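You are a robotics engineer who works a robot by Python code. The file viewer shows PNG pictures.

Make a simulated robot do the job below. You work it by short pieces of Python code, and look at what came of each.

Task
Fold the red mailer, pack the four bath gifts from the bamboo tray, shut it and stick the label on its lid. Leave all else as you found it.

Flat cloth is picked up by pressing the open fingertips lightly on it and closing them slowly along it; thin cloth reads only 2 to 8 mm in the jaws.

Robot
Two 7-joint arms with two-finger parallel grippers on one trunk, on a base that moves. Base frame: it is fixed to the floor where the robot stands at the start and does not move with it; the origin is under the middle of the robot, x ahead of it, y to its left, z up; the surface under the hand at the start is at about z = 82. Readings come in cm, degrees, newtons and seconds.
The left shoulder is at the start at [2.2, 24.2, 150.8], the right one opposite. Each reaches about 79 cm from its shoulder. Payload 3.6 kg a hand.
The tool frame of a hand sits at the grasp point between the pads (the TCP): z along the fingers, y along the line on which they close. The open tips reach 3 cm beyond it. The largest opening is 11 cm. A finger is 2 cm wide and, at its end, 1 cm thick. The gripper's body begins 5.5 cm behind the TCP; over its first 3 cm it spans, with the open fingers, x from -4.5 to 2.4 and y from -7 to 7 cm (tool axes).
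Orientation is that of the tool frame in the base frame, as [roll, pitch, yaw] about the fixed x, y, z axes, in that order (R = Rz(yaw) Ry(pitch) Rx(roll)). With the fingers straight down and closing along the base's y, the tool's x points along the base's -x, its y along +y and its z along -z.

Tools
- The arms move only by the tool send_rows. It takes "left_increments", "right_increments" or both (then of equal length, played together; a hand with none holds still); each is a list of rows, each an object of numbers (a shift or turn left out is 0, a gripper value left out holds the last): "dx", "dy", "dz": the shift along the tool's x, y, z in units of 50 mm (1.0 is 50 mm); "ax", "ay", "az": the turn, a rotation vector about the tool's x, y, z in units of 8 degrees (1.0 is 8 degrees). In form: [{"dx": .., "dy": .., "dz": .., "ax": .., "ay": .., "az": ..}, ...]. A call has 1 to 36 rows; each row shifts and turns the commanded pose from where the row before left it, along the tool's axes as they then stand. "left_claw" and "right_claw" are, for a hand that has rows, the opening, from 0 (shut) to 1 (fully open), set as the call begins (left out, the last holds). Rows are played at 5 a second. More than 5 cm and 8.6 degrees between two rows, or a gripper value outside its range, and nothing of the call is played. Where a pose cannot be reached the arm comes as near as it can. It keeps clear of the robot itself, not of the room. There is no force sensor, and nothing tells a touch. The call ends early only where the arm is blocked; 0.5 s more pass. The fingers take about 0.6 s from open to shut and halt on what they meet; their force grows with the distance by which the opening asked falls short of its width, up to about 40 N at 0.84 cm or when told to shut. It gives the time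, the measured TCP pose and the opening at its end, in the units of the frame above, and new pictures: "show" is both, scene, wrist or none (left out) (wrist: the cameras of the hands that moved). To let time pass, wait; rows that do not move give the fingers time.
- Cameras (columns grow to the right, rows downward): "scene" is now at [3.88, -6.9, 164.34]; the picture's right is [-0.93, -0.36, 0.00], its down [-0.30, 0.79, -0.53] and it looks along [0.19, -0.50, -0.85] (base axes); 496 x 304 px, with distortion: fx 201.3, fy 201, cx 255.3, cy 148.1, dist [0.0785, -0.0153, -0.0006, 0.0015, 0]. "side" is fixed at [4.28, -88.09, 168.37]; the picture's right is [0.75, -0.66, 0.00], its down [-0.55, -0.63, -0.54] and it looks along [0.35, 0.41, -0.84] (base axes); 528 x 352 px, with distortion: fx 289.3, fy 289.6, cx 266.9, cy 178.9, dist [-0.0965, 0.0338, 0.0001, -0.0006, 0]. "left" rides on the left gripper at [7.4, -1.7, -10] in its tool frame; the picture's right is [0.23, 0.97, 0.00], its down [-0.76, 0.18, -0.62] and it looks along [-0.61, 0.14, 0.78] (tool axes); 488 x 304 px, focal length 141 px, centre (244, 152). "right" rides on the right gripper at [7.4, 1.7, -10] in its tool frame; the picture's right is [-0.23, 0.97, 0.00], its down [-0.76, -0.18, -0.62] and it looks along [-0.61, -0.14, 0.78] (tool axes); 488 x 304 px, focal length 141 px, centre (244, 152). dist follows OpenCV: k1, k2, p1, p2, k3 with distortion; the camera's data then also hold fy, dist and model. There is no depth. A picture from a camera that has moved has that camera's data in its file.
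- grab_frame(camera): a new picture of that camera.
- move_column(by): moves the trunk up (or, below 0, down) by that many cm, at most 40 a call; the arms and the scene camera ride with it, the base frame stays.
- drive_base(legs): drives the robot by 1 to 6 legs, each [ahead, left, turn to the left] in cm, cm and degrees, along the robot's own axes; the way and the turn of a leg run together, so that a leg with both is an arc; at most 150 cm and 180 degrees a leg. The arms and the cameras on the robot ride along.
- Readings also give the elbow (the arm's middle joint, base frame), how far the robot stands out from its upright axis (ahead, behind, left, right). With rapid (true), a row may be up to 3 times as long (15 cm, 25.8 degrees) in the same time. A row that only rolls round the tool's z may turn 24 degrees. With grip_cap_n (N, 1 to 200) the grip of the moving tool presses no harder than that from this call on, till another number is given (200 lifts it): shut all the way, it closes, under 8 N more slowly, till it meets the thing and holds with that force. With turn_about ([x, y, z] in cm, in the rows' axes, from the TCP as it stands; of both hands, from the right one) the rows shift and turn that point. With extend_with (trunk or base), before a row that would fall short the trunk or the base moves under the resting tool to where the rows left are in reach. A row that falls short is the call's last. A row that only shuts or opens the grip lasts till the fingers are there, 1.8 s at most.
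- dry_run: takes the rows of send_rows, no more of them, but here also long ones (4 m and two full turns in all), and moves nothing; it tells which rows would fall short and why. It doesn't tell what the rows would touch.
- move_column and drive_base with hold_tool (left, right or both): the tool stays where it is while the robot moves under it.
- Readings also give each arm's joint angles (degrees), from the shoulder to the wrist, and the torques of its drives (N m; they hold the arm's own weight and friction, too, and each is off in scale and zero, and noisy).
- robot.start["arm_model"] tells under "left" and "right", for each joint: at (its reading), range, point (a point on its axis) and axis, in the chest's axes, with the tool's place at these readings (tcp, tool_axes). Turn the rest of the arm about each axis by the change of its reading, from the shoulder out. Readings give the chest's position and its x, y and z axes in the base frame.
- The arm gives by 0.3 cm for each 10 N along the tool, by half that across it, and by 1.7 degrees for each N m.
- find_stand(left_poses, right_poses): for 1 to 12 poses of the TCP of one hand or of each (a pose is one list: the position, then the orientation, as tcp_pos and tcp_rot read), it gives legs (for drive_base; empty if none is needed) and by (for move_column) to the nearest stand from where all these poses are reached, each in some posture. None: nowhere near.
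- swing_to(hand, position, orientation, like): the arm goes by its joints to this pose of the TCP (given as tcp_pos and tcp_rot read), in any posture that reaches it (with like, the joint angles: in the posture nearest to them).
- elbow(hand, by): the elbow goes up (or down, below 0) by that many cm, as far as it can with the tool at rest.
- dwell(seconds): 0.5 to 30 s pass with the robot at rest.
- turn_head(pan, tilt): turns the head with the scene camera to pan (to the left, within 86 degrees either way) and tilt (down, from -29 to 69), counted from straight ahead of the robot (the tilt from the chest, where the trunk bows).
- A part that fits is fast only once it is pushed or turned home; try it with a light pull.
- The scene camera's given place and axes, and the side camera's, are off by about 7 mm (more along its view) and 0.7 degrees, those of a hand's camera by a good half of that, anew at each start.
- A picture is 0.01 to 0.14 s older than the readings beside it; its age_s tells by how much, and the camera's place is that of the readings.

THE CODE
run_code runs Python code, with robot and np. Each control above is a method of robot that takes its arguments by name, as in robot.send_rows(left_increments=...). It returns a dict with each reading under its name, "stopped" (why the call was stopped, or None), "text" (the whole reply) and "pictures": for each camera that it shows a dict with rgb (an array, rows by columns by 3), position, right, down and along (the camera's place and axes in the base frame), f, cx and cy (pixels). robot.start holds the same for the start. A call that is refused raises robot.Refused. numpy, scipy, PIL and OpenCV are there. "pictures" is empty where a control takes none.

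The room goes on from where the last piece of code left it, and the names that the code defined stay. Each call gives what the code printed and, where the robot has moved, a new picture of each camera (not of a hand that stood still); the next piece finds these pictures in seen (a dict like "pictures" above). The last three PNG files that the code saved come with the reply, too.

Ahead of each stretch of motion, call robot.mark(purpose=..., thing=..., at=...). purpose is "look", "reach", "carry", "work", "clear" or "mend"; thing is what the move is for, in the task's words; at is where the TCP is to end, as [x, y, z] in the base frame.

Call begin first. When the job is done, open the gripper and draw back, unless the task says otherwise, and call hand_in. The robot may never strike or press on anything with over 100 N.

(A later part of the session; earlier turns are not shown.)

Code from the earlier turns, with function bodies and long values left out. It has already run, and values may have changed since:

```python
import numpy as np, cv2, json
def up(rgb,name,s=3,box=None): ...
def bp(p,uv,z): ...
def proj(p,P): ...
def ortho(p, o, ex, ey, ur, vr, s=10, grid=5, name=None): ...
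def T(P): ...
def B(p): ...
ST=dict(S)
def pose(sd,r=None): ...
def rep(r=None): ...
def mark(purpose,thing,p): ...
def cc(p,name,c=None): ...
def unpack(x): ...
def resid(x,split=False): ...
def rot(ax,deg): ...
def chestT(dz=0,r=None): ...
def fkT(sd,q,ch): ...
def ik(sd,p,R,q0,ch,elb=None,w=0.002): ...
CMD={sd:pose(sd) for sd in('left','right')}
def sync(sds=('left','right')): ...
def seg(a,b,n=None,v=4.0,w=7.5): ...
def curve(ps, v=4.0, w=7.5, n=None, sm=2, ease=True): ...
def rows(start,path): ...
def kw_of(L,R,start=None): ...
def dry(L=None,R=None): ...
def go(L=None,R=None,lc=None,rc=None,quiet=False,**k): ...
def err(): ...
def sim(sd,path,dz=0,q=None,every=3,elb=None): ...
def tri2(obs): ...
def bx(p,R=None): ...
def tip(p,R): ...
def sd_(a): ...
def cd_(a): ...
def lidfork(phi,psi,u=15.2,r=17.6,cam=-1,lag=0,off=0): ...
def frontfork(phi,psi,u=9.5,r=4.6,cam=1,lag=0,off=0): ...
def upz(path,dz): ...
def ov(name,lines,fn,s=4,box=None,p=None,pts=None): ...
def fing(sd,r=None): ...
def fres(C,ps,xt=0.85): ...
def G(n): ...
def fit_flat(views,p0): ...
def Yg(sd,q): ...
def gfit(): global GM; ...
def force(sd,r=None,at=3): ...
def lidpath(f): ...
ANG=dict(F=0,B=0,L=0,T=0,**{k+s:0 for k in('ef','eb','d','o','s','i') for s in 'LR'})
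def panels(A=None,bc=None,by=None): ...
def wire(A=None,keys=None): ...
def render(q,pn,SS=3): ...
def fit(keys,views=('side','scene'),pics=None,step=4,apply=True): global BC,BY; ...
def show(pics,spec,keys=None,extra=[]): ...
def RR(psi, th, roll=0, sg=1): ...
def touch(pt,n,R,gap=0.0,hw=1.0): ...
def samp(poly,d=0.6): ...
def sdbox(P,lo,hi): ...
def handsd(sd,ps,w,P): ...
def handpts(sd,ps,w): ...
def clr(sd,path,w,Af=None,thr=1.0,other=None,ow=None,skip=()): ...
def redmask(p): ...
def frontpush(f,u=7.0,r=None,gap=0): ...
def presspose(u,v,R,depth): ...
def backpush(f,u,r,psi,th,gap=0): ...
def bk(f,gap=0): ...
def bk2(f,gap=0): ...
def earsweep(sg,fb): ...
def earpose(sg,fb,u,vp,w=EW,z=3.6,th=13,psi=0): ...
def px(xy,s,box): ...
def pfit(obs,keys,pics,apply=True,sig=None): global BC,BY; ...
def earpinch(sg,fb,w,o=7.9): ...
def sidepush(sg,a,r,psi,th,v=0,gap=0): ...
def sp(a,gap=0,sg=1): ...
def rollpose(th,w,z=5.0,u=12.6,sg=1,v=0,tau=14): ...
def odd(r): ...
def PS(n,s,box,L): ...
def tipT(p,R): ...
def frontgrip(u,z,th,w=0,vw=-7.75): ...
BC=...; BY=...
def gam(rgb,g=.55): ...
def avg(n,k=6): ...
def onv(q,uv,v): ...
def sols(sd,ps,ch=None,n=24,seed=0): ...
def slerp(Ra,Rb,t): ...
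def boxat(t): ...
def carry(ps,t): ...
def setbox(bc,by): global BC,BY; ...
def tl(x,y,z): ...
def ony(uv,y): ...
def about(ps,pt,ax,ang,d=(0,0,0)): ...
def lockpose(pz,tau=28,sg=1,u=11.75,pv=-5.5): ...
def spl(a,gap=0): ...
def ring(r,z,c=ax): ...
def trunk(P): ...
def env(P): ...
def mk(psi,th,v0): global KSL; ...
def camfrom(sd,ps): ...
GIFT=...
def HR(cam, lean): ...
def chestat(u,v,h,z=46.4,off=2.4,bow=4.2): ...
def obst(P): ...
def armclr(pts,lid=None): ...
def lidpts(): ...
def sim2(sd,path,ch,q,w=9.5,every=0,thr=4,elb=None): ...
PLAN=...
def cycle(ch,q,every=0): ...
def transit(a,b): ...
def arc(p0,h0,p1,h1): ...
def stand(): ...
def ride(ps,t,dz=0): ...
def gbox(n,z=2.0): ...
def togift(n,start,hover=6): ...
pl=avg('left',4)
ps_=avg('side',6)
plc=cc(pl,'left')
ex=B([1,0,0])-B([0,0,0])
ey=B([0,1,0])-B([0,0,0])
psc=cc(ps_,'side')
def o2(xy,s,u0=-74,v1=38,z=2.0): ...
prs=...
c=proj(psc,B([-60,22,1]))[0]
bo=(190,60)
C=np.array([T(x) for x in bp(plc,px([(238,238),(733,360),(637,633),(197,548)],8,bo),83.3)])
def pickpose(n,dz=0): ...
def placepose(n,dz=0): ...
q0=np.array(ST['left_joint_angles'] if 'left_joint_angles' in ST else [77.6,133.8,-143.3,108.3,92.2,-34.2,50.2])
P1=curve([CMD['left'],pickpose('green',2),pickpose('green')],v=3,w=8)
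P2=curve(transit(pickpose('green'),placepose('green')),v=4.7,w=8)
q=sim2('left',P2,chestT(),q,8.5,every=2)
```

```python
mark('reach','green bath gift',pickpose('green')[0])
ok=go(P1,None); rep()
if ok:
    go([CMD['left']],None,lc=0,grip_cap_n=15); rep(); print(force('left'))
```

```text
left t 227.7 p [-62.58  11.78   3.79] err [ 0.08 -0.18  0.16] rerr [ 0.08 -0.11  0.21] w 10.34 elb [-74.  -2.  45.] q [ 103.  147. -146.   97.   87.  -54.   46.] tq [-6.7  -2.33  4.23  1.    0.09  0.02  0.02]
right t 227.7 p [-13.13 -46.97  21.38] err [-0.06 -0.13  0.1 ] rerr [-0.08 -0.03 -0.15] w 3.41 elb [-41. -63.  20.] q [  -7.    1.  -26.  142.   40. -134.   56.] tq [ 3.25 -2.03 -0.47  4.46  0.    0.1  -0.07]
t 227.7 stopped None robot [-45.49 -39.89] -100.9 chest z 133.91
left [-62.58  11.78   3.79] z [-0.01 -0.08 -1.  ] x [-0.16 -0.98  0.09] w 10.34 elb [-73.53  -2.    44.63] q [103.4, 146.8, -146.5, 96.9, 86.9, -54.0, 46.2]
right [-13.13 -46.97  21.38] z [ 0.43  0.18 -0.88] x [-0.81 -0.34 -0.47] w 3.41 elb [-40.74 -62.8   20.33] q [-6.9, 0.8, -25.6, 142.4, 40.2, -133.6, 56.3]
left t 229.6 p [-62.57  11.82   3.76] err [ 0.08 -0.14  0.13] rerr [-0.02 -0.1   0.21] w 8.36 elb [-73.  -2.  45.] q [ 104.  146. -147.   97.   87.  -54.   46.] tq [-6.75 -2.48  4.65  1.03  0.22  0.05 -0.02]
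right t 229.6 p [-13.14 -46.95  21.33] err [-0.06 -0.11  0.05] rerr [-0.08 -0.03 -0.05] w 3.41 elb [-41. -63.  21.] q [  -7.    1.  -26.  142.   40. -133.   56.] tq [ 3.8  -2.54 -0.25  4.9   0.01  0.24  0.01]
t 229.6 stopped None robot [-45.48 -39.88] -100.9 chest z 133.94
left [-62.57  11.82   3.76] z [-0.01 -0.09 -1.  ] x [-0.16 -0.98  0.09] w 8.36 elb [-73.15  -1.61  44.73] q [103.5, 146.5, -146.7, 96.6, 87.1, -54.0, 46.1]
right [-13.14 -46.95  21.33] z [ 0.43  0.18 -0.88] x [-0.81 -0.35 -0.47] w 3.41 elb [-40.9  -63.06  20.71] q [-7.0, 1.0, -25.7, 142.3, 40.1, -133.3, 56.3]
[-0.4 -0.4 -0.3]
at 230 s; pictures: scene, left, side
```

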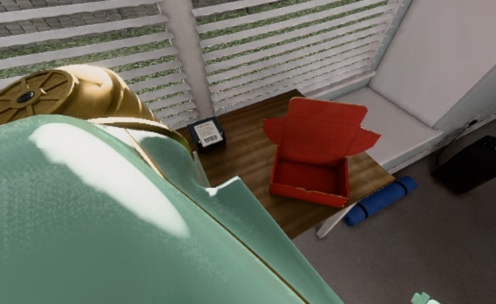

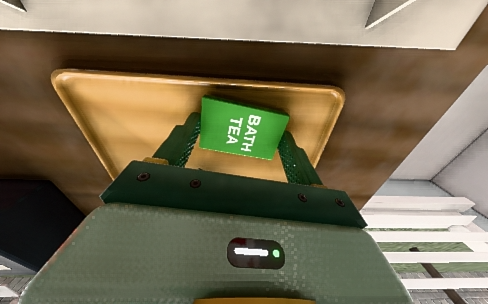

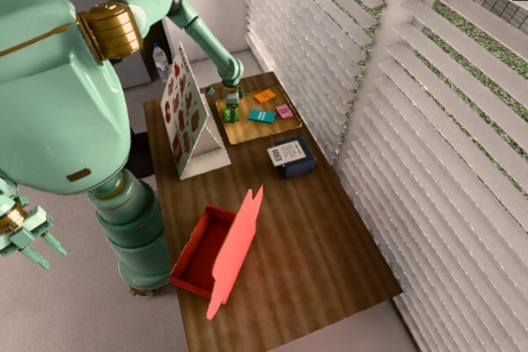

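```python
pics={'side':avg('side',4),'scene':avg('scene',4)}
print(ANG,BC,BY)
show(pics,[('side',5,(150,170,290,330)),('scene',6,(250,85,395,220))])
```

```text
{'F': np.float64(87.17281844802918), 'B': np.float64(88.02388410831774), 'L': np.float64(2.7451958623470376), 'T': np.float64(-0.6384936660058975), 'efL': 90, 'efR': 87.5, 'ebL': 90, 'ebR': 85, 'dL': 0, 'dR': 0, 'oL': 90, 'oR': 90, 'sL': 90, 'sR': 90, 'iL': 90, 'iR': 90, 'tv': 0, 'tu': 0, 'dz': 0} [-6.   -9.05  0.23] -39.8
at 230 s; pictures: a.png, b.png
```

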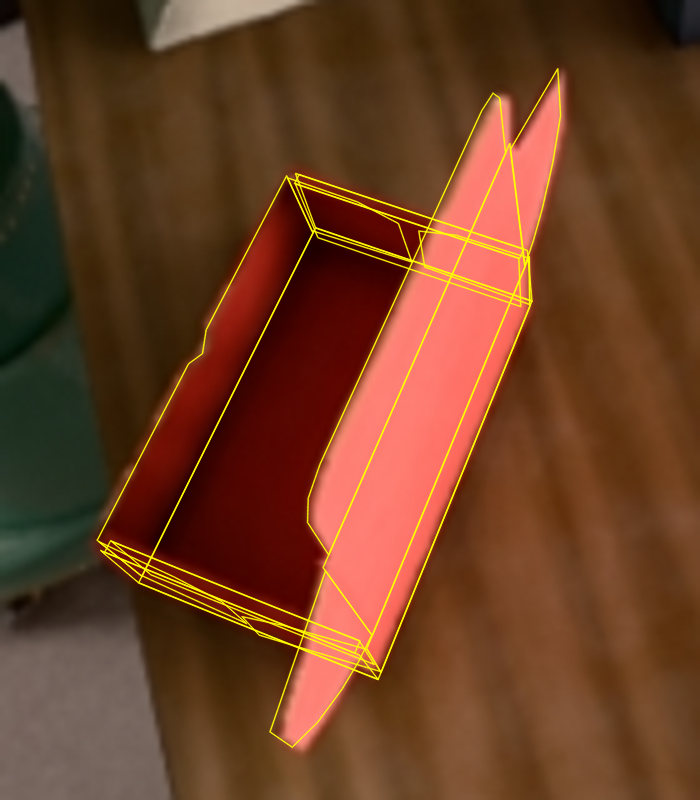

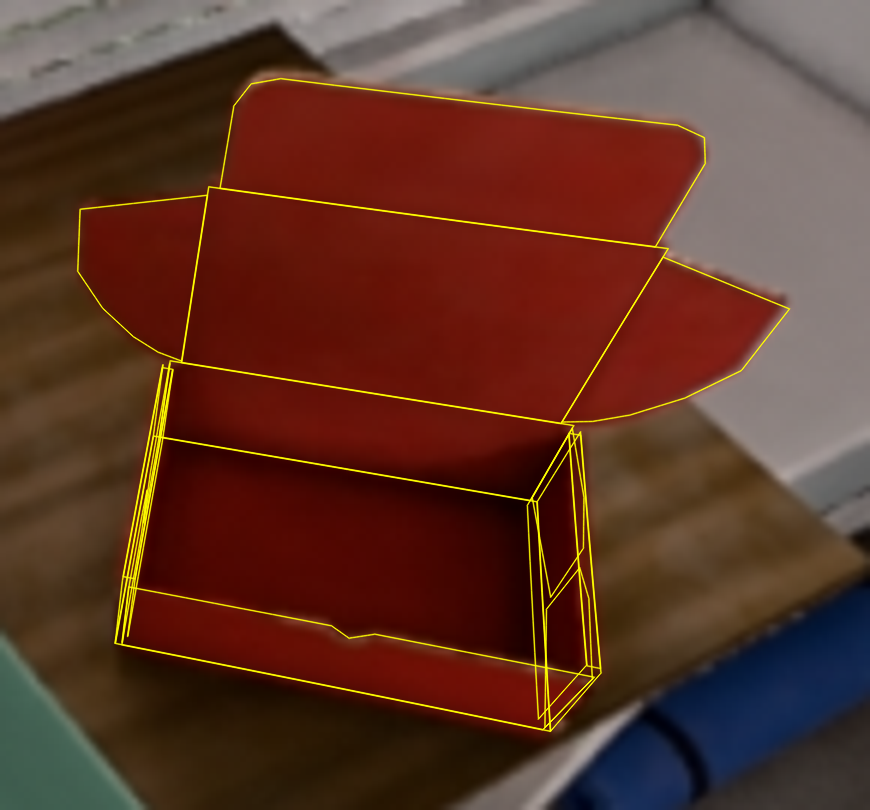

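```python
mark('carry','green bath gift',placepose('green')[0])
ok=go(P2,None); print(force('left'))
```

```text
left t 234.3 p [ -3.77 -14.16   3.54] err [-0.06 -0.04  0.04] rerr [-0.19 -0.23 -0.07] w 8.36 elb [-24.   1.  36.] q [ 62.  28. -95.  70.  95. -75. 106.] tq [13.52  0.57  5.97  1.74  0.33  0.12  0.02]
right t 234.3 p [-13.12 -46.99  21.37] err [-0.05 -0.16  0.09] rerr [0. 0. 0.] w 3.41 elb [-40. -63.  21.] q [  -7.    0.  -26.  143.   40. -134.   56.] tq [ 3.65 -1.93 -0.07  4.82  0.01  0.33 -0.03]
[ 0.55  1.04 -0.22]
at 234 s; pictures: scene, left, side
```

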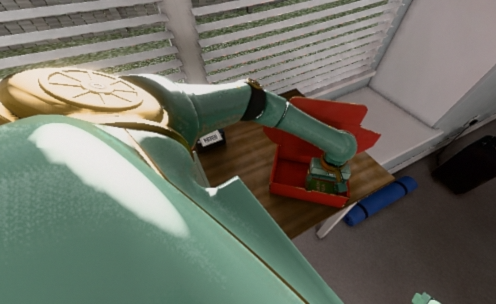

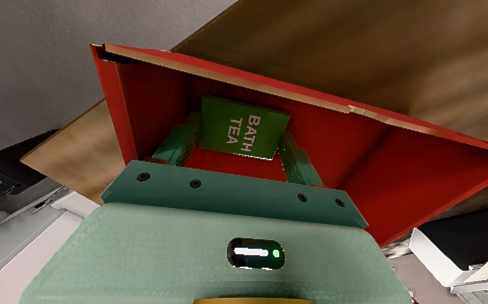

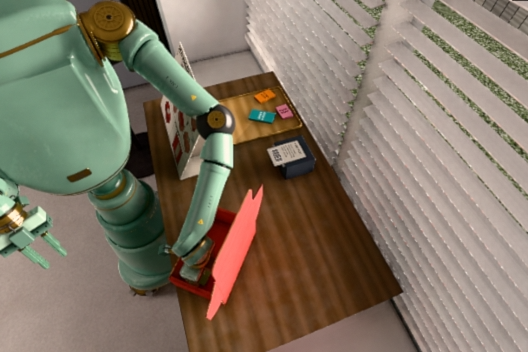

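```python
PLAN['teal']=(234.8,0,(-4.8,-2.4),180,5.5)
def qnow(sd='left'): return np.array(ST[sd+'_joint angles'],float)
def topick(n,start):
    a=pickpose(n); Ra,Rb=a[1],start[1]
    w=[start,(start[0]+[-.3,-.3,12],Rb),(np.array([-19.,-5,17.5]),slerp(Ra,Rb,.88)),(np.array([-27.,15,18.]),slerp(Ra,Rb,.55)),(np.array([-47,max(19.,a[0][1]*.5+9),17.]),slerp(Ra,Rb,.2)),(a[0]+[.3,0,9],Ra),a]
    return [start]+curve(w,v=4.7,w=8)
P1=topick('teal',CMD['left']); print(len(P1))
q=sim2('left',P1,chestT(),qnow(),9.2,every=3)
P2=curve(transit(pickpose('teal'),placepose('teal')),v=4.7,w=8); print(len(P2))
q=sim2('left',P2,chestT(),q,6.3,every=3)
print(dry(P1,None))
```

```text
21
  0 [ -4. -14.   3.] q [ 61.  28. -95.  69.  95. -75. 107.] e 0.0 elb [-24.   1.  36.] wr [ -3. -13.  22.]
  3 [ -6. -13.  14.] q [ 72.  39. -96.  93. 103. -86. 120.] e 0.0 elb [-25.   6.  42.] wr [ -5. -12.  33.]
  6 [-16.  -6.  17.] q [ 73.  64. -97. 117.  99. -85. 121.] e 0.0 elb [-36.  13.  46.] wr [-16.  -5.  36.]
  9 [-23.   6.  18.] q [ 71.  86. -97. 118. 100. -78.  98.] e 0.0 elb [-47.  16.  49.] wr [-23.   7.  37.]
  12 [-32.  16.  18.] q [  69.  103. -101.  112.  102.  -68.   72.] e 0.0 elb [-56.  14.  53.] wr [-32.  16.  37.]
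  15 [-45.  20.  17.] q [  71.  119. -113.  110.  102.  -56.   48.] e 0.0 elb [-64.  10.  55.] wr [-45.  20.  36.]
  18 [-56.  23.  10.] q [  85.  124. -135.   93.  105.  -45.   21.] e 0.0 elb [-67.   8.  52.] wr [-56.  23.  29.]
  20 [-57.  23.   4.] q [ 114.  133. -147.   80.   94.  -56.   19.] e 0.0 elb [-68.   5.  42.] wr [-57.  23.  23.]
  worst {'card': (9.4, 20), 'disp': (17.9, 20), 'blind': (10.0, 20), 'table': (16.6, 0), 'box': (2.7, 0), 'hcard': (6.4, 11), 'hdisp': (4.9, 14), 'hblind': (10.0, 19), 'hbox': (1.1, 0), '-e': (-0.0, 20), 'j4': (23.4, 8)}
18
  0 [-57.  23.   6.] q [ 109.  133. -142.   85.   95.  -58.   21.] e 0.0 elb [-69.   5.  44.] wr [-57.  23.  25.]
  3 [-50.  21.  16.] q [  94.  131. -122.  106.   99.  -71.   26.] e 0.0 elb [-69.   6.  50.] wr [-50.  21.  35.]
  6 [-37.  18.  19.] q [  94.  115. -118.  114.   99.  -77.   31.] e 0.0 elb [-62.  12.  50.] wr [-37.  18.  38.]
  9 [-26.  10.  19.] q [  94.   93. -120.  119.   97.  -77.   36.] e 0.0 elb [-51.  15.  50.] wr [-26.  10.  38.]
  12 [-19.  -3.  18.] q [  91.   70. -120.  124.   92.  -77.   45.] e 0.0 elb [-38.  15.  50.] wr [-19.  -3.  37.]
  15 [-12.  -8.  10.] q [  80.   48. -117.  104.   89.  -68.   33.] e 0.0 elb [-28.   9.  46.] wr [-12.  -8.  29.]
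  17 [-11.  -8.   3.] q [  72.   42. -117.   91.   85.  -59.   26.] e 0.0 elb [-27.   7.  41.] wr [-11.  -8.  22.]
  worst {'card': (10.6, 0), 'disp': (19.3, 0), 'blind': (10.0, 0), 'table': (16.6, 17), 'box': (4.3, 17), 'hcard': (6.2, 10), 'hdisp': (6.1, 5), 'hblind': (10.0, 0), 'hbox': (0.6, 16), '-e': (-0.0, 17), 'j4': (20.0, 12)}
dry: every row is in reach
True
at 234 s; pictures: scene, side
```

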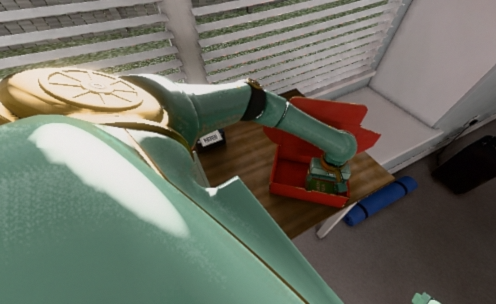

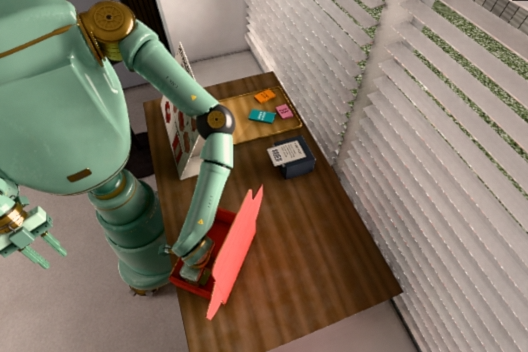

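```python
mark('clear','green bath gift',CMD['left'][0])
ok=go(P1[:1],None,lc=9.2/11,quiet=True); print(ST['left_gripper_width'])
if ok:
    mark('reach','teal bath gift',pickpose('teal')[0])
    ok=go(P1[1:],None); print(force('left'))
```

```text
9.16
left t 240.2 p [-56.59  23.09   3.54] err [ 0.11 -0.11 -0.01] rerr [-0.14 -0.02  0.  ] w 9.16 elb [-68.   4.  41.] q [ 116.  134. -146.   80.   93.  -59.   20.] tq [-4.76 -5.31  5.55  1.09  0.04  0.09  0.06]
right t 240.2 p [-13.13 -46.97  21.37] err [-0.05 -0.14  0.09] rerr [0.08 0.03 0.05] w 3.41 elb [-40. -63.  21.] q [  -7.    1.  -26.  142.   40. -133.   56.] tq [ 3.61 -2.08 -0.42  5.04  0.    0.3  -0.02]
[ 0.05  0.39 -2.44]
at 240 s; pictures: scene, left, side
```

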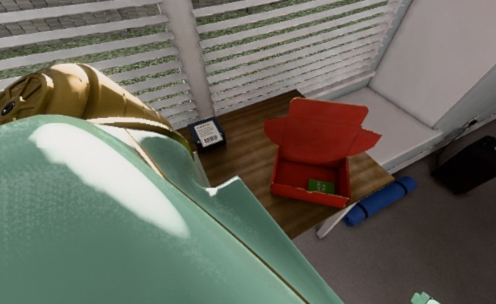

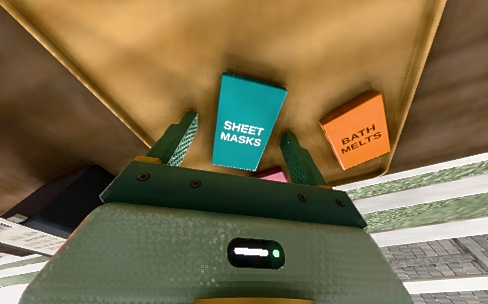

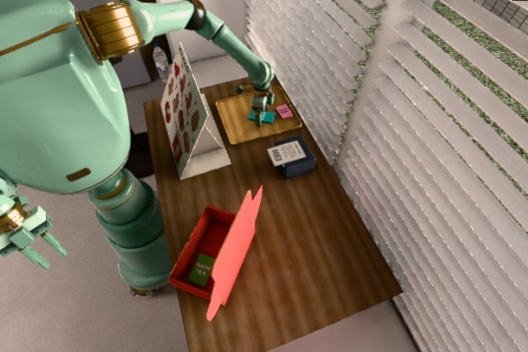

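```python
pl=avg('left',3); plc=cc(pl,'left')
ortho(plc,B([0,0,1.3]),ex,ey,(-74,-44),(14,38),s=30,grid=2,name='a.png')
mark('reach','teal bath gift',pickpose('teal')[0])
go([CMD['left']],None,lc=0,grip_cap_n=15); print(force('left'))
```

```text
left t 244.1 p [-56.76  23.09   3.62] err [-0.06 -0.11  0.07] rerr [-0.28 -0.05  0.  ] w 5.52 elb [-68.   5.  42.] q [ 116.  134. -146.   80.   93.  -59.   19.] tq [-3.89 -5.63  5.15  0.53  0.16  0.05 -0.04]
right t 244.1 p [-13.1  -46.93  21.36] err [-0.03 -0.1   0.08] rerr [0. 0. 0.] w 3.41 elb [-40. -63.  21.] q [  -7.    1.  -26.  142.   40. -133.   56.] tq [ 3.95 -2.54 -0.27  5.09 -0.03  0.25  0.  ]
[-0.17 -0.28  0.28]
at 244 s; pictures: scene, left, side, a.png
```

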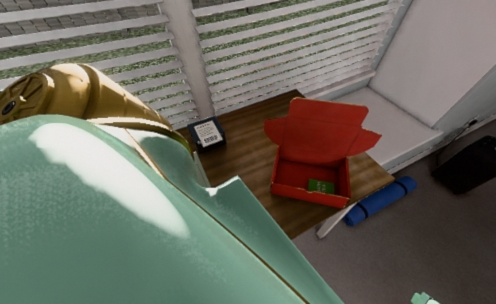

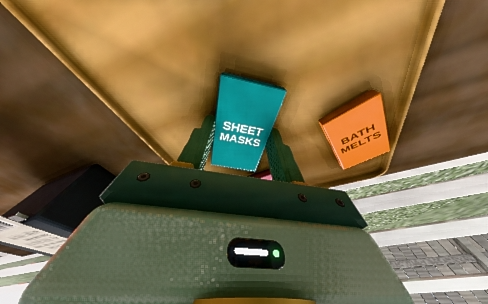

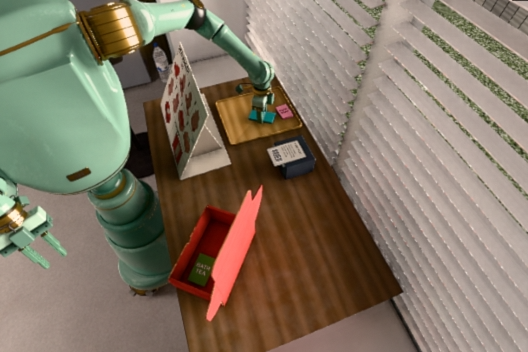

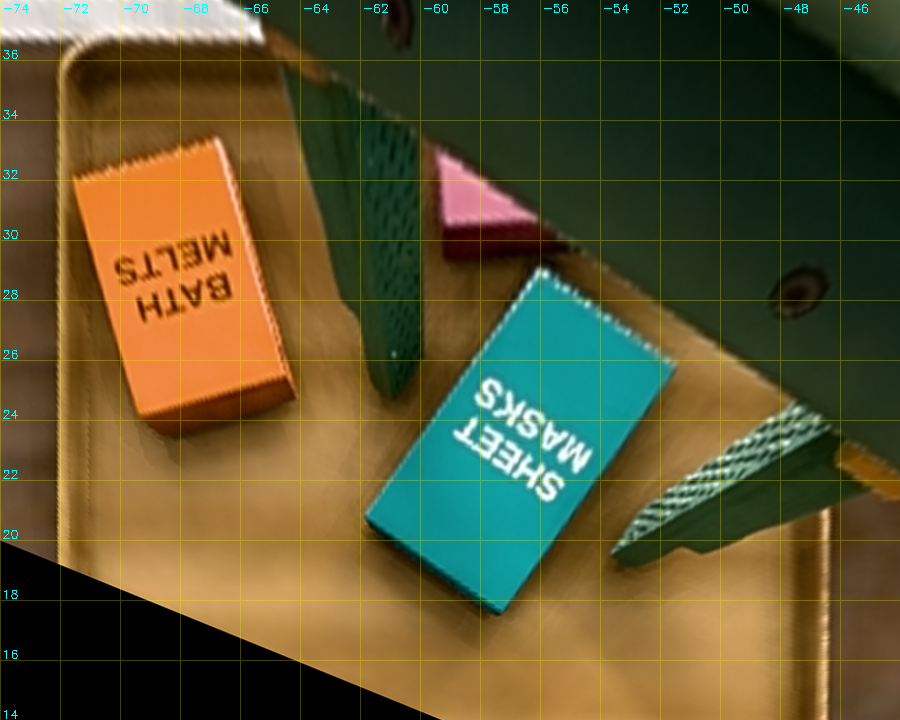

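```python
GIFT.update(orange=([-67.75,28.45],105.3,7.9,4.9),pink=([-55.7,32.6],2.5,7.2,4.8))
PLAN['teal']=(234.8,0,(-4.9,-2.3),180,5.5)
P2=curve(transit(pickpose('teal'),placepose('teal')),v=4.7,w=8)
if dry(P2,None):
    mark('carry','teal bath gift',placepose('teal')[0])
    ok=go(P2,None); print(force('left'))
```

```text
dry: every row is in reach
left t 248.4 p [-11.09  -7.66   3.61] err [0.15 0.02 0.19] rerr [-0.14 -0.01 -0.1 ] w 5.52 elb [-27.   7.  42.] q [  72.   42. -118.   90.   86.  -58.   26.] tq [10.42  1.92  3.79  0.7   0.15 -0.05 -0.02]
right t 248.4 p [-13.08 -46.96  21.33] err [-0.01 -0.12  0.05] rerr [0.08 0.03 0.05] w 3.41 elb [-40. -63.  21.] q [  -7.    1.  -26.  142.   40. -133.   56.] tq [ 3.83 -2.35 -0.02  5.17  0.04  0.19  0.01]
[ 0.88 -0.2   4.57]
at 248 s; pictures: scene, left, side
```

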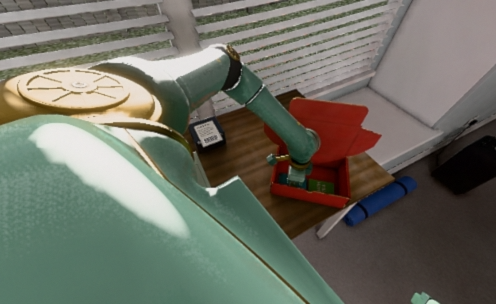

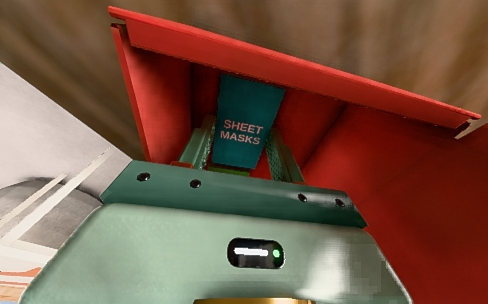

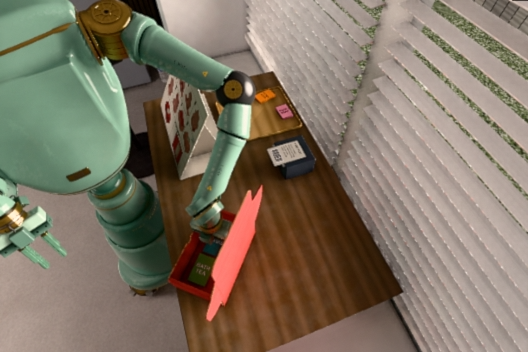

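```python
PLAN['orange']=(195.3,12,(4.9,3.5),270,7.9)
def topick2(n,start):
    a=pickpose(n); Ra,Rb=a[1],start[1]
    s1=(start[0]+[-.1,0,9],Rb)
    w=[s1,(np.array([-17.,-5,17.5]),slerp(Ra,Rb,.92)),(np.array([-27.,15,18.]),slerp(Ra,Rb,.55)),(np.array([-47,max(19.,a[0][1]*.5+9),17.]),slerp(Ra,Rb,.2)),(a[0]+[.3,0,9],Ra),a]
    return [start]+seg(start,s1,3),curve(w,v=4.7,w=8)
P0,P1=topick2('orange',CMD['left']); print(len(P1))
q=sim2('left',P0,chestT(),qnow(),6.3)
q=sim2('left',P1,chestT(),q,9.4,every=3)
P2=curve(transit(pickpose('orange'),placepose('orange')),v=4.7,w=8); print(len(P2))
q=sim2('left',P2,chestT(),q,8.7,every=3)
print(dry(P0+P1,None))
```

```text
18
  worst {'card': (13.1, 0), 'disp': (23.8, 0), 'blind': (23.5, 3), 'table': (16.6, 0), 'box': (4.2, 0), 'hcard': (16.7, 1), 'hdisp': (19.1, 0), 'hblind': (40.1, 3), 'hbox': (0.9, 0), '-e': (-0.0, 3), 'j4': (39.3, 3)}
  0 [-13.  -7.  14.] q [  86.   53. -119.  110.   92.  -70.   34.] e 0.0 elb [-30.  11.  48.] wr [-13.  -7.  33.]
  3 [-21.   3.  18.] q [  91.   81. -120.  122.   90.  -72.   29.] e 0.0 elb [-44.  16.  50.] wr [-22.   3.  37.]
  6 [-29.  14.  18.] q [  91.  104. -119.  116.   93.  -67.   10.] e 0.0 elb [-57.  14.  51.] wr [-31.  14.  37.]
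  9 [-42.  21.  17.] q [  91.  124. -121.  109.   98.  -61.   -8.] e 0.0 elb [-66.   9.  51.] wr [-44.  20.  36.]
  12 [-55.  25.  15.] q [  97.  138. -123.   94.  109.  -61.  -32.] e 0.0 elb [-71.   3.  49.] wr [-58.  24.  34.]
  15 [-67.  28.  10.] q [ 112.  142. -126.   63.  119.  -68.  -57.] e 0.0 elb [-71.   2.  43.] wr [-71.  27.  29.]
  17 [-68.  28.   4.] q [ 128.  139. -133.   42.  117.  -68.  -69.] e 0.0 elb [-67.   3.  37.] wr [-72.  27.  22.]
  worst {'card': (5.2, 17), 'disp': (21.4, 8), 'blind': (6.0, 17), 'table': (16.5, 17), 'box': (5.2, 0), 'hcard': (7.2, 3), 'hdisp': (5.2, 8), 'hblind': (4.0, 16), 'hbox': (2.6, 3), '-e': (-0.0, 17), 'j4': (22.1, 3)}
23
  0 [-68.  28.   6.] q [ 122.  140. -131.   49.  117.  -68.  -65.] e 0.0 elb [-68.   2.  39.] wr [-72.  27.  25.]
  3 [-60.  26.  14.] q [ 101.  142. -124.   86.  112.  -62.  -33.] e 0.0 elb [-72.   1.  47.] wr [-63.  25.  33.]
  6 [-47.  23.  17.] q [  94.  134. -121.  108.   97.  -58.    5.] e 0.0 elb [-70.   5.  50.] wr [-51.  21.  36.]
  9 [-34.  18.  19.] q [  95.  118. -121.  118.   86.  -64.   45.] e 0.0 elb [-63.  11.  50.] wr [-38.  16.  37.]
  12 [-25.   9.  19.] q [  96.   96. -125.  127.   77.  -71.   89.] e 0.0 elb [-52.  15.  50.] wr [-28.   6.  37.]
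  15 [-18.  -3.  18.] q [  92.   67. -124.  129.   76.  -79.  130.] e 0.0 elb [-37.  14.  50.] wr [-21.  -6.  36.]
  18 [-7. -9. 16.] q [  89.   42. -118.  106.   87.  -78.  134.] e 0.0 elb [-25.   8.  49.] wr [ -9. -12.  35.]
  21 [ -1. -10.   6.] q [  74.   27. -115.   75.   84.  -65.  121.] e 0.0 elb [-22.   1.  42.] wr [ -3. -13.  24.]
  22 [ -0. -10.   4.] q [  72.   25. -115.   69.   83.  -62.  118.] e 0.0 elb [-22.  -0.  40.] wr [ -3. -13.  22.]
  worst {'card': (6.7, 0), 'disp': (22.1, 9), 'blind': (6.0, 0), 'table': (16.4, 22), 'box': (3.0, 22), 'hcard': (3.2, 11), 'hdisp': (6.0, 8), 'hblind': (4.0, 0), 'hbox': (1.2, 22), '-e': (-0.0, 22), 'j4': (13.2, 14)}
dry: every row is in reach
True
at 248 s; pictures: scene, side
```

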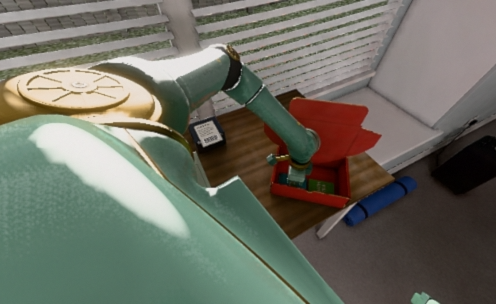

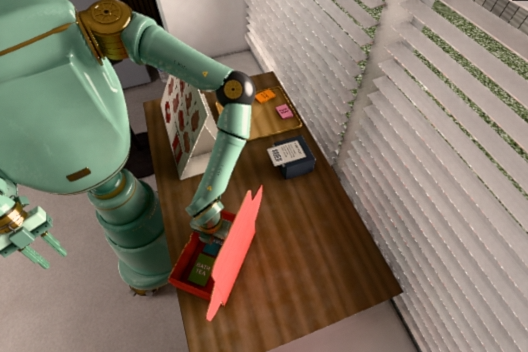

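```python
mark('clear','teal bath gift',P0[-1][0])
ok=go(P0,None,lc=6.3/11,quiet=True); print(ST['left_gripper_width'])
if ok:
    mark('reach','orange bath gift',pickpose('orange')[0])
    a=pickpose('orange',5); Ra,Rb=a[1],P0[-1][1]
    P1=curve([P0[-1],(np.array([-17.,-5,17.5]),slerp(Ra,Rb,.92)),(np.array([-27.,15,18.]),slerp(Ra,Rb,.55)),(np.array([-47,23.2,17.]),slerp(Ra,Rb,.2)),(a[0]+[.3,0,4.5],Ra),a],v=4.7,w=8)
    ok=go(P1,None,lc=9.4/11)
    P3=seg(a,pickpose('orange'),3)
    q=sim2('left',P3,chestT(),qnow(),9.4,every=1)
    pl=avg('left',3); ortho(cc(pl,'left'),B([0,0,1.7]),ex,ey,(-76,-50),(20,38),s=36,grid=1,name='a.png')
```

```text
6.33
left t 254.6 p [-68.37  28.34   8.73] err [-0.02  0.06  0.04] rerr [0.07 0.12 0.22] w 9.43 elb [-70.   2.  41.] q [ 115.  141. -128.   57.  120.  -68.  -61.] tq [-7.95 -5.35  5.5   0.44  0.37  0.    0.05]
right t 254.6 p [-13.15 -46.92  21.31] err [-0.08 -0.08  0.03] rerr [0.08 0.03 0.05] w 3.41 elb [-41. -63.  20.] q [  -7.    0.  -26.  143.   41. -134.   56.] tq [ 4.06 -1.81 -0.56  4.97 -0.09  0.35  0.02]
  0 [-68.  28.   7.] q [ 118.  141. -130.   53.  119.  -68.  -63.] e 0.0 elb [-70.   2.  40.] wr [-72.  27.  26.]
  1 [-68.  28.   5.] q [ 122.  140. -132.   49.  118.  -67.  -65.] e 0.0 elb [-69.   3.  39.] wr [-72.  27.  24.]
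  2 [-68.  28.   4.] q [ 127.  139. -134.   44.  118.  -67.  -68.] e 0.0 elb [-67.   3.  37.] wr [-72.  27.  22.]
  worst {'card': (5.3, 2), 'disp': (31.7, 2), 'blind': (6.0, 2), 'table': (16.5, 2), 'box': (42.1, 0), 'hcard': (17.7, 2), 'hdisp': (27.7, 2), 'hblind': (4.0, 0), 'hbox': (52.8, 0), '-e': (-0.0, 2), 'j4': (41.8, 2)}
at 255 s; pictures: scene, left, side, a.png
```

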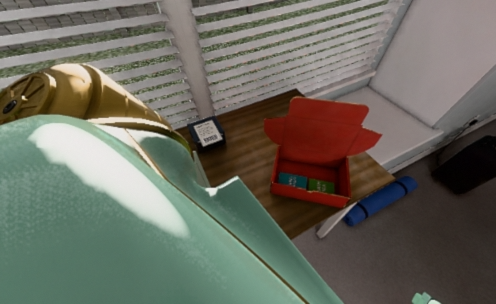

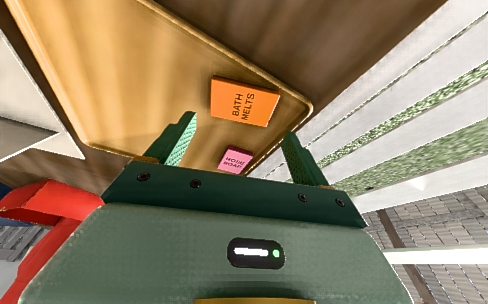

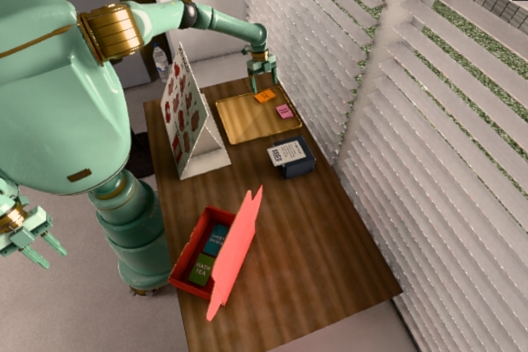

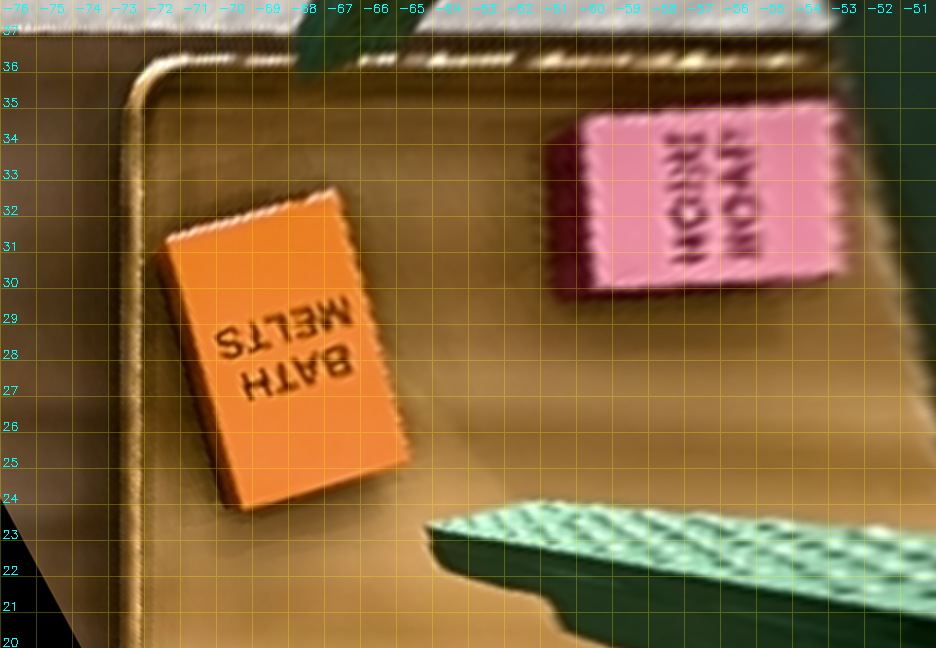

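```python
GIFT.update(orange=([-67.85,28.35],105.3,7.85,4.9),pink=([-55.95,32.6],3.5,7.15,4.85))
P3=seg(CMD['left'],pickpose('orange'),3)
mark('reach','orange bath gift',pickpose('orange')[0])
ok=go(P3,None,quiet=True); f=force('left'); print(f,pose('left')[0]-CMD['left'][0])
if ok and abs(pose('left')[0][2]-CMD['left'][0][2])<.4:
    go([CMD['left']],None,lc=0,grip_cap_n=15); print(force('left'))
```

```text
[-0.09 -0.01 -0.15] [ 0.08 -0.07 -0.12]
left t 257.5 p [-68.36  28.12   3.56] err [ 0.09 -0.06 -0.13] rerr [-0.09 -0.03  0.08] w 7.94 elb [-67.   3.  37.] q [ 127.  139. -133.   43.  118.  -68.  -68.] tq [-6.52 -8.96  4.29  0.38  0.26 -0.01  0.04]
right t 257.5 p [-13.14 -46.91  21.3 ] err [-0.07 -0.07  0.02] rerr [0. 0. 0.] w 3.41 elb [-41. -63.  20.] q [  -7.    0.  -26.  143.   40. -134.   56.] tq [ 3.97 -2.58 -0.25  4.96  0.02  0.27 -0.01]
[-0.43  0.09 -1.23]
at 258 s; pictures: scene, left, side
```

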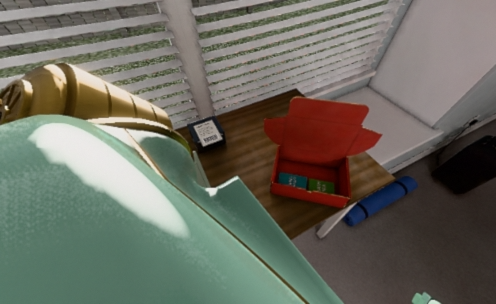

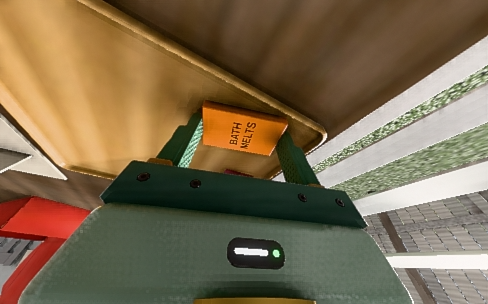

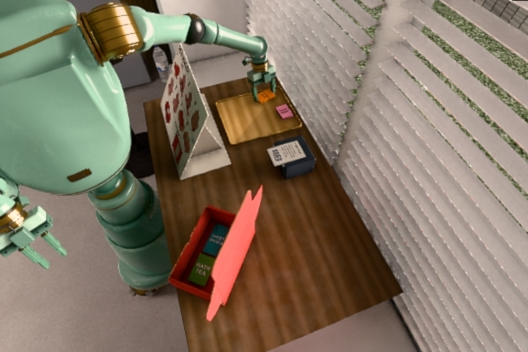

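```python
def rowclr(path,w):
    lid=lidpts(); out=[]
    for i,ps in enumerate(path):
        H=handpts('left',ps,w); o=obst(H)
        out.append((i,round(o['card'].min(),1),round(min(v.min() for v in handsd('left',ps,w,lid).values()),1)))
    return out
P2=curve(transit(pickpose('orange'),placepose('orange')),v=4.7,w=8)
rc_=rowclr(P2,8.0); print(rc_)
if min(r[1] for r in rc_)>2.5 and min(r[2] for r in rc_[:-3])>2 and dry(P2,None):
    mark('carry','orange bath gift',placepose('orange')[0])
    ok=go(P2,None); print(force('left'))
```

```text
[(0, np.float64(18.8), np.float64(53.0)), (1, np.float64(19.6), np.float64(51.7)), (2, np.float64(19.0), np.float64(47.9)), (3, np.float64(17.7), np.float64(43.6)), (4, np.float64(16.5), np.float64(39.2)), (5, np.float64(15.2), np.float64(34.8)), (6, np.float64(13.7), np.float64(30.3)), (7, np.float64(12.0), np.float64(25.9)), (8, np.float64(10.1), np.float64(21.5)), (9, np.float64(8.2), np.float64(17.0)), (10, np.float64(5.4), np.float64(12.6)), (11, np.float64(3.2), np.float64(8.7)), (12, np.float64(3.9), np.float64(6.4)), (13, np.float64(6.8), np.float64(7.1)), (14, np.float64(9.3), np.float64(7.4)), (15, np.float64(11.8), np.float64(7.5)), (16, np.float64(15.5), np.float64(6.6)), (17, np.float64(19.7), np.float64(6.5)), (18, np.float64(23.9), np.float64(5.0)), (19, np.float64(27.6), np.float64(3.5)), (20, np.float64(29.4), np.float64(2.4)), (21, np.float64(29.4), np.float64(1.8)), (22, np.float64(29.5), np.float64(1.2))]
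dry: every row is in reach
left t 262.8 p [ -0.37 -10.11   3.59] err [ 0.02 -0.13  0.03] rerr [-0.28 -0.02 -0.14] w 7.94 elb [-23.   0.  38.] q [  66.   27. -105.   69.   80.  -68.  116.] tq [14.64  1.31  5.51  1.11  0.1  -0.12 -0.07]
right t 262.8 p [-13.11 -46.9   21.29] err [-0.04 -0.07  0.01] rerr [0.08 0.03 0.05] w 3.41 elb [-40. -63.  21.] q [  -7.    1.  -26.  142.   40. -133.   56.] tq [ 3.72 -1.96 -0.51  5.18 -0.07  0.24  0.03]
[ 1.75  0.11 -2.12]
at 263 s; pictures: scene, left, side
```

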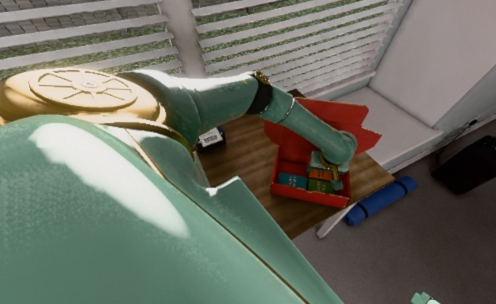

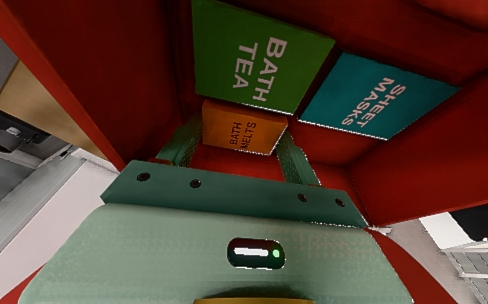

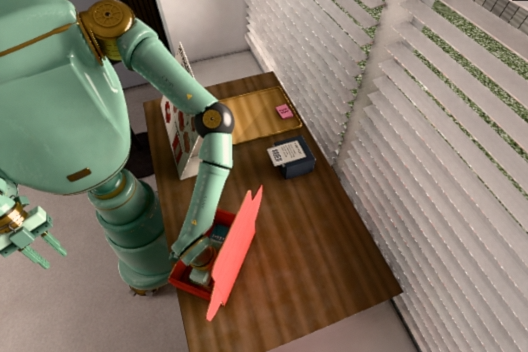

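```python
PLAN['pink']=(273.5,18,(-4.9,3.6),270,7.15)
st=CMD['left']; a=pickpose('pink'); Ra,Rb=a[1],st[1]
up1=bx(np.array([0,-1.5,12]))-bx([0,0,0])
w=[st,(st[0]+up1,Rb),(np.array([-18.,-5,17.5]),slerp(Ra,Rb,.95)),(np.array([-25.5,14,17.5]),slerp(Ra,Rb,.7)),(np.array([-44,26,17.]),slerp(Ra,Rb,.25)),(a[0]+[.3,-1,9],Ra),a]
P1=curve(w,v=4.7,w=8); print(len(P1))
q=sim2('left',P1,chestT(),qnow(),8.7,every=3); print([tuple(map(float,r)) for r in rowclr(P1,8.7)])
b=placepose('pink'); Rb=b[1]
w=[a,(a[0]+[.3,-1,9],Ra),(np.array([-44,26,18.]),slerp(Ra,Rb,.25)),(np.array([-24.5,15,18.5]),slerp(Ra,Rb,.7)),(np.array([-19.,-4,18]),slerp(Ra,Rb,.97)),(b[0]+up1+[-.7,.3,0],Rb),b]
P2=curve(w,v=4.7,w=8); print(len(P2))
q=sim2('left',P2,chestT(),q,8.0,every=3); print([tuple(map(float,r)) for r in rowclr(P2,8.0)])
print(dry(P1,None))
```

```text
21
  0 [ -1. -10.   6.] q [  69.   29. -105.   75.   81.  -72.  120.] e 0.0 elb [-23.   1.  40.] wr [ -3. -13.  24.]
  3 [-7. -9. 16.] q [  81.   44. -107.  106.   87.  -86.  136.] e 0.0 elb [-26.   8.  46.] wr [ -9. -12.  35.]
  6 [-18.  -2.  17.] q [  81.   68. -111.  127.   79.  -86.  138.] e 0.0 elb [-38.  14.  48.] wr [-20.  -6.  36.]
  9 [-24.  10.  17.] q [  80.   90. -112.  125.   75.  -76.  119.] e 0.0 elb [-49.  16.  50.] wr [-26.   6.  36.]
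  12 [-33.  19.  17.] q [  79.  108. -113.  118.   74.  -64.  103.] e 0.0 elb [-59.  13.  52.] wr [-35.  14.  36.]
  15 [-45.  26.  16.] q [  79.  120. -119.  108.   75.  -51.   90.] e 0.0 elb [-64.  10.  54.] wr [-45.  21.  34.]
  18 [-55.  31.  10.] q [  87.  120. -138.   87.   78.  -32.   77.] e 0.0 elb [-65.  10.  51.] wr [-55.  25.  28.]
  20 [-56.  32.   4.] q [  55.   89. -147.   72.   98.    8.   74.] e 0.0 elb [-51.  15.  48.] wr [-56.  26.  22.]
  worst {'card': (9.6, 10), 'disp': (16.6, 20), 'blind': (7.4, 20), 'table': (16.0, 20), 'box': (3.3, 0), 'hcard': (5.3, 11), 'hdisp': (4.3, 14), 'hblind': (4.6, 20), 'hbox': (1.5, 0), '-e': (-0.0, 20), 'j4': (15.4, 7)}
[(0.0, 29.4, 1.5), (1.0, 29.4, 2.0), (2.0, 27.7, 3.5), (3.0, 24.0, 5.0), (4.0, 19.8, 6.2), (5.0, 15.7, 6.3), (6.0, 12.1, 6.9), (7.0, 9.4, 6.5), (8.0, 8.6, 4.6), (9.0, 8.1, 4.0), (10.0, 6.1, 7.2), (11.0, 5.3, 11.2), (12.0, 5.7, 15.0), (13.0, 7.6, 19.2), (14.0, 9.8, 23.4), (15.0, 11.9, 27.6), (16.0, 13.9, 31.7), (17.0, 15.8, 35.0), (18.0, 17.7, 37.5), (19.0, 16.9, 38.2), (20.0, 16.5, 38.4)]
19
  0 [-56.  31.   6.] q [  36.   95. -124.   78.  119.    4.   50.] e 0.0 elb [-53.  15.  51.] wr [-55.  26.  24.]
  3 [-49.  28.  16.] q [-18. 115. -72. 104. 142.  11.  29.] e 0.0 elb [-47.  14.  62.] wr [-49.  22.  34.]
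  6 [-37.  22.  18.] q [-40. 133. -47. 117. 152.  19.  23.] e 0.0 elb [-36.  11.  65.] wr [-38.  16.  36.]
  9 [-26.  14.  18.] q [-50. 147. -29. 124. 164.  24.  16.] e 0.3 elb [-28.   6.  65.] wr [-29.   9.  36.]
  12 [-20.   2.  18.] q [-54. 147. -13. 134. 164.  42.   1.] e 1.8 elb [-27.   6.  64.] wr [-28.   0.  35.]
  15 [-11.  -5.  14.] q [-66. 147.   4. 120. 164.  36.   1.] e 3.1 elb [-24.   6.  59.] wr [-21.  -2.  31.]
  18 [-8. -4.  4.] q [-66. 147.   3. 110. 164.  16.  13.] e 10.5 elb [-24.   6.  59.] wr [-18.   2.  31.]
  worst {'card': (7.0, 12), 'disp': (17.8, 0), 'blind': (7.6, 0), 'table': (18.3, 0), 'box': (3.7, 18), 'hcard': (5.8, 8), 'hdisp': (5.3, 5), 'hblind': (4.9, 0), 'hbox': (1.1, 18), '-e': (-10.5, 18), 'j4': (9.3, 13)}
[(0.0, 16.9, 38.2), (1.0, 17.7, 37.5), (2.0, 15.7, 35.1), (3.0, 13.7, 31.8), (4.0, 11.8, 27.8), (5.0, 9.7, 23.5), (6.0, 7.6, 19.2), (7.0, 6.0, 15.0), (8.0, 5.8, 11.1), (9.0, 6.5, 7.2), (10.0, 8.2, 3.7), (11.0, 8.4, 4.0), (12.0, 8.9, 6.6), (13.0, 11.4, 7.2), (14.0, 15.2, 6.1), (15.0, 18.7, 3.6), (16.0, 20.2, 1.9), (17.0, 20.9, 1.7), (18.0, 20.9, 1.1)]
dry: every row is in reach
True
at 263 s; pictures: scene, side
```

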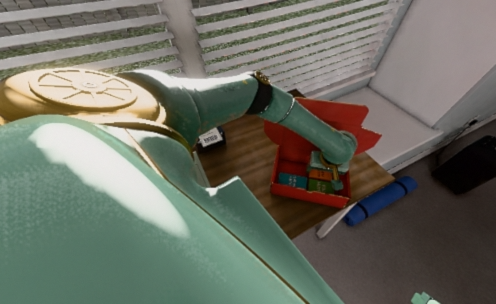

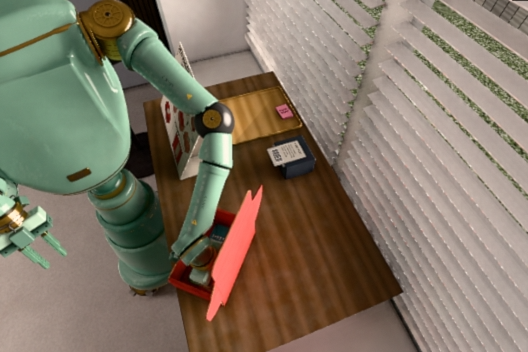

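```python
def pinkpaths(lean,cam=273.5):
    PLAN['pink']=(cam,lean,(-4.9,3.6),270,7.15)
    st=CMD['left']; a=pickpose('pink'); Ra,Rb=a[1],st[1]
    w=[st,(st[0]+up1,Rb),(np.array([-18.,-5,17.5]),slerp(Ra,Rb,.95)),(np.array([-25.5,14,17.5]),slerp(Ra,Rb,.7)),(np.array([-44,26,17.]),slerp(Ra,Rb,.25)),(a[0]+[.3,-1,9],Ra),a]
    P1=curve(w,v=4.7,w=8)
    b=placepose('pink'); Rb=b[1]
    w=[a,(a[0]+[.3,-1,9],Ra),(np.array([-44,26,18.]),slerp(Ra,Rb,.25)),(np.array([-24.5,15,18.5]),slerp(Ra,Rb,.7)),(np.array([-19.,-4,18]),slerp(Ra,Rb,.97)),(b[0]+up1+[-.7,.3,0],Rb),b]
    return P1,curve(w,v=4.7,w=8)
for lean in (12,8,5):
    print('lean',lean); P1,P2=pinkpaths(lean)
    q=sim2('left',P1,chestT(),qnow(),8.7,every=19)
    q=sim2('left',P2,chestT(),q,8.0,every=9)
```

```text
lean 12
  0 [ -1. -10.   6.] q [  69.   29. -105.   75.   81.  -72.  120.] e 0.0 elb [-23.   1.  40.] wr [ -3. -13.  24.]
  19 [-56.  32.   6.] q [ 114.  125. -147.   72.   90.  -47.   57.] e 0.0 elb [-65.   8.  43.] wr [-56.  28.  25.]
  20 [-56.  32.   4.] q [ 126.  130. -147.   67.   85.  -53.   53.] e 0.0 elb [-65.   6.  39.] wr [-56.  28.  22.]
  worst {'card': (8.1, 20), 'disp': (16.9, 20), 'blind': (5.2, 20), 'table': (16.5, 20), 'box': (3.3, 0), 'hcard': (5.6, 11), 'hdisp': (4.4, 14), 'hblind': (3.7, 20), 'hbox': (1.4, 0), '-e': (-0.0, 20), 'j4': (15.7, 7)}
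  0 [-56.  32.   6.] q [ 120.  130. -142.   72.   85.  -55.   57.] e 0.0 elb [-66.   6.  41.] wr [-56.  28.  25.]
  9 [-26.  14.  18.] q [ 103.   98. -130.  120.   81.  -76.  107.] e 0.0 elb [-54.  15.  49.] wr [-28.  10.  37.]
  18 [-8. -4.  4.] q [  76.   40. -124.   88.   74.  -57.  125.] e 0.0 elb [-26.   7.  43.] wr [-10.  -7.  22.]
  worst {'card': (9.6, 0), 'disp': (18.2, 0), 'blind': (5.4, 0), 'table': (16.4, 18), 'box': (2.9, 18), 'hcard': (6.6, 8), 'hdisp': (5.3, 5), 'hblind': (3.9, 0), 'hbox': (1.2, 18), '-e': (-0.0, 18), 'j4': (15.1, 12)}
lean 8
  0 [ -1. -10.   6.] q [  69.   29. -105.   75.   81.  -72.  120.] e 0.0 elb [-23.   1.  40.] wr [ -3. -13.  24.]
  19 [-56.  32.   6.] q [ 118.  125. -147.   67.   97.  -53.   52.] e 0.0 elb [-64.   8.  43.] wr [-56.  29.  25.]
  20 [-56.  32.   4.] q [ 129.  129. -147.   62.   91.  -58.   49.] e 0.0 elb [-64.   7.  39.] wr [-56.  30.  22.]
  worst {'card': (7.9, 20), 'disp': (17.1, 20), 'blind': (3.7, 20), 'table': (16.7, 20), 'box': (3.3, 0), 'hcard': (5.8, 11), 'hdisp': (4.4, 14), 'hblind': (3.0, 20), 'hbox': (1.4, 0), '-e': (-0.0, 20), 'j4': (15.9, 7)}
  0 [-56.  32.   6.] q [ 123.  129. -142.   68.   92.  -60.   52.] e 0.0 elb [-65.   7.  40.] wr [-56.  29.  25.]
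  9 [-26.  14.  18.] q [ 104.   98. -129.  118.   87.  -76.  103.] e 0.0 elb [-53.  15.  49.] wr [-27.  12.  37.]
  18 [-8. -3.  4.] q [  76.   40. -124.   85.   81.  -55.  117.] e 0.0 elb [-26.   7.  43.] wr [-9. -5. 22.]
  worst {'card': (9.4, 0), 'disp': (18.4, 0), 'blind': (3.9, 0), 'table': (16.6, 18), 'box': (1.4, 18), 'hcard': (7.4, 8), 'hdisp': (5.4, 5), 'hblind': (3.3, 0), 'hbox': (1.0, 18), '-e': (-0.0, 18), 'j4': (17.3, 12)}
lean 5
  0 [ -1. -10.   6.] q [  69.   29. -105.   75.   81.  -72.  120.] e 0.0 elb [-23.   1.  40.] wr [ -3. -13.  24.]
  19 [-56.  32.   6.] q [ 121.  124. -147.   64.  102.  -58.   48.] e 0.0 elb [-64.   8.  42.] wr [-56.  30.  25.]
  20 [-56.  32.   4.] q [ 132.  129. -147.   57.   95.  -63.   46.] e 0.0 elb [-63.   7.  38.] wr [-56.  31.  23.]
  worst {'card': (7.6, 20), 'disp': (17.2, 20), 'blind': (2.5, 20), 'table': (16.8, 20), 'box': (3.3, 0), 'hcard': (6.0, 11), 'hdisp': (4.5, 14), 'hblind': (2.5, 20), 'hbox': (1.4, 0), '-e': (-0.0, 20), 'j4': (16.0, 7)}
  0 [-56.  32.   6.] q [ 126.  129. -142.   64.   96.  -65.   50.] e 0.0 elb [-64.   7.  40.] wr [-56.  30.  25.]
  9 [-26.  14.  18.] q [ 105.   97. -130.  116.   92.  -77.  100.] e 0.0 elb [-53.  15.  49.] wr [-27.  12.  37.]
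  18 [-8. -3.  3.] q [  76.   40. -124.   83.   87.  -53.  111.] e 0.0 elb [-26.   7.  43.] wr [-9. -5. 22.]
  worst {'card': (9.0, 0), 'disp': (18.5, 0), 'blind': (2.8, 0), 'table': (16.6, 18), 'box': (0.2, 18), 'hcard': (8.0, 8), 'hdisp': (5.4, 5), 'hblind': (2.8, 0), 'hbox': (0.2, 18), '-e': (-0.0, 18), 'j4': (19.0, 12)}
at 263 s; pictures: none, as the robot has not moved
```

```python
P1,P2=pinkpaths(11.5)
if dry(P1,None):
    mark('clear','orange bath gift',CMD['left'][0])
    ok=go([CMD['left']],None,lc=8.7/11,quiet=True); print(ST['left_gripper_width'])
    if ok:
        mark('reach','pink bath gift',pickpose('pink')[0])
        ok=go(P1,None); print(force('left'))
```

```text
dry: every row is in reach
8.75
left t 268.4 p [-55.9   32.07   3.63] err [ 0.01  0.06 -0.06] rerr [-0.18 -0.31 -0.06] w 8.75 elb [-65.   7.  39.] q [ 128.  131. -147.   65.   86.  -55.   52.] tq [-3.01 -8.73  5.38  0.59  0.03  0.1   0.04]
right t 268.4 p [-13.13 -46.9   21.33] err [-0.06 -0.07  0.05] rerr [ 0.04 -0.09  0.1 ] w 3.41 elb [-41. -63.  21.] q [  -7.    1.  -26.  142.   40. -133.   56.] tq [ 3.81 -2.24 -0.41  4.79  0.    0.22 -0.03]
[ 0.16 -0.22 -0.62]
at 268 s; pictures: scene, left, side
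```

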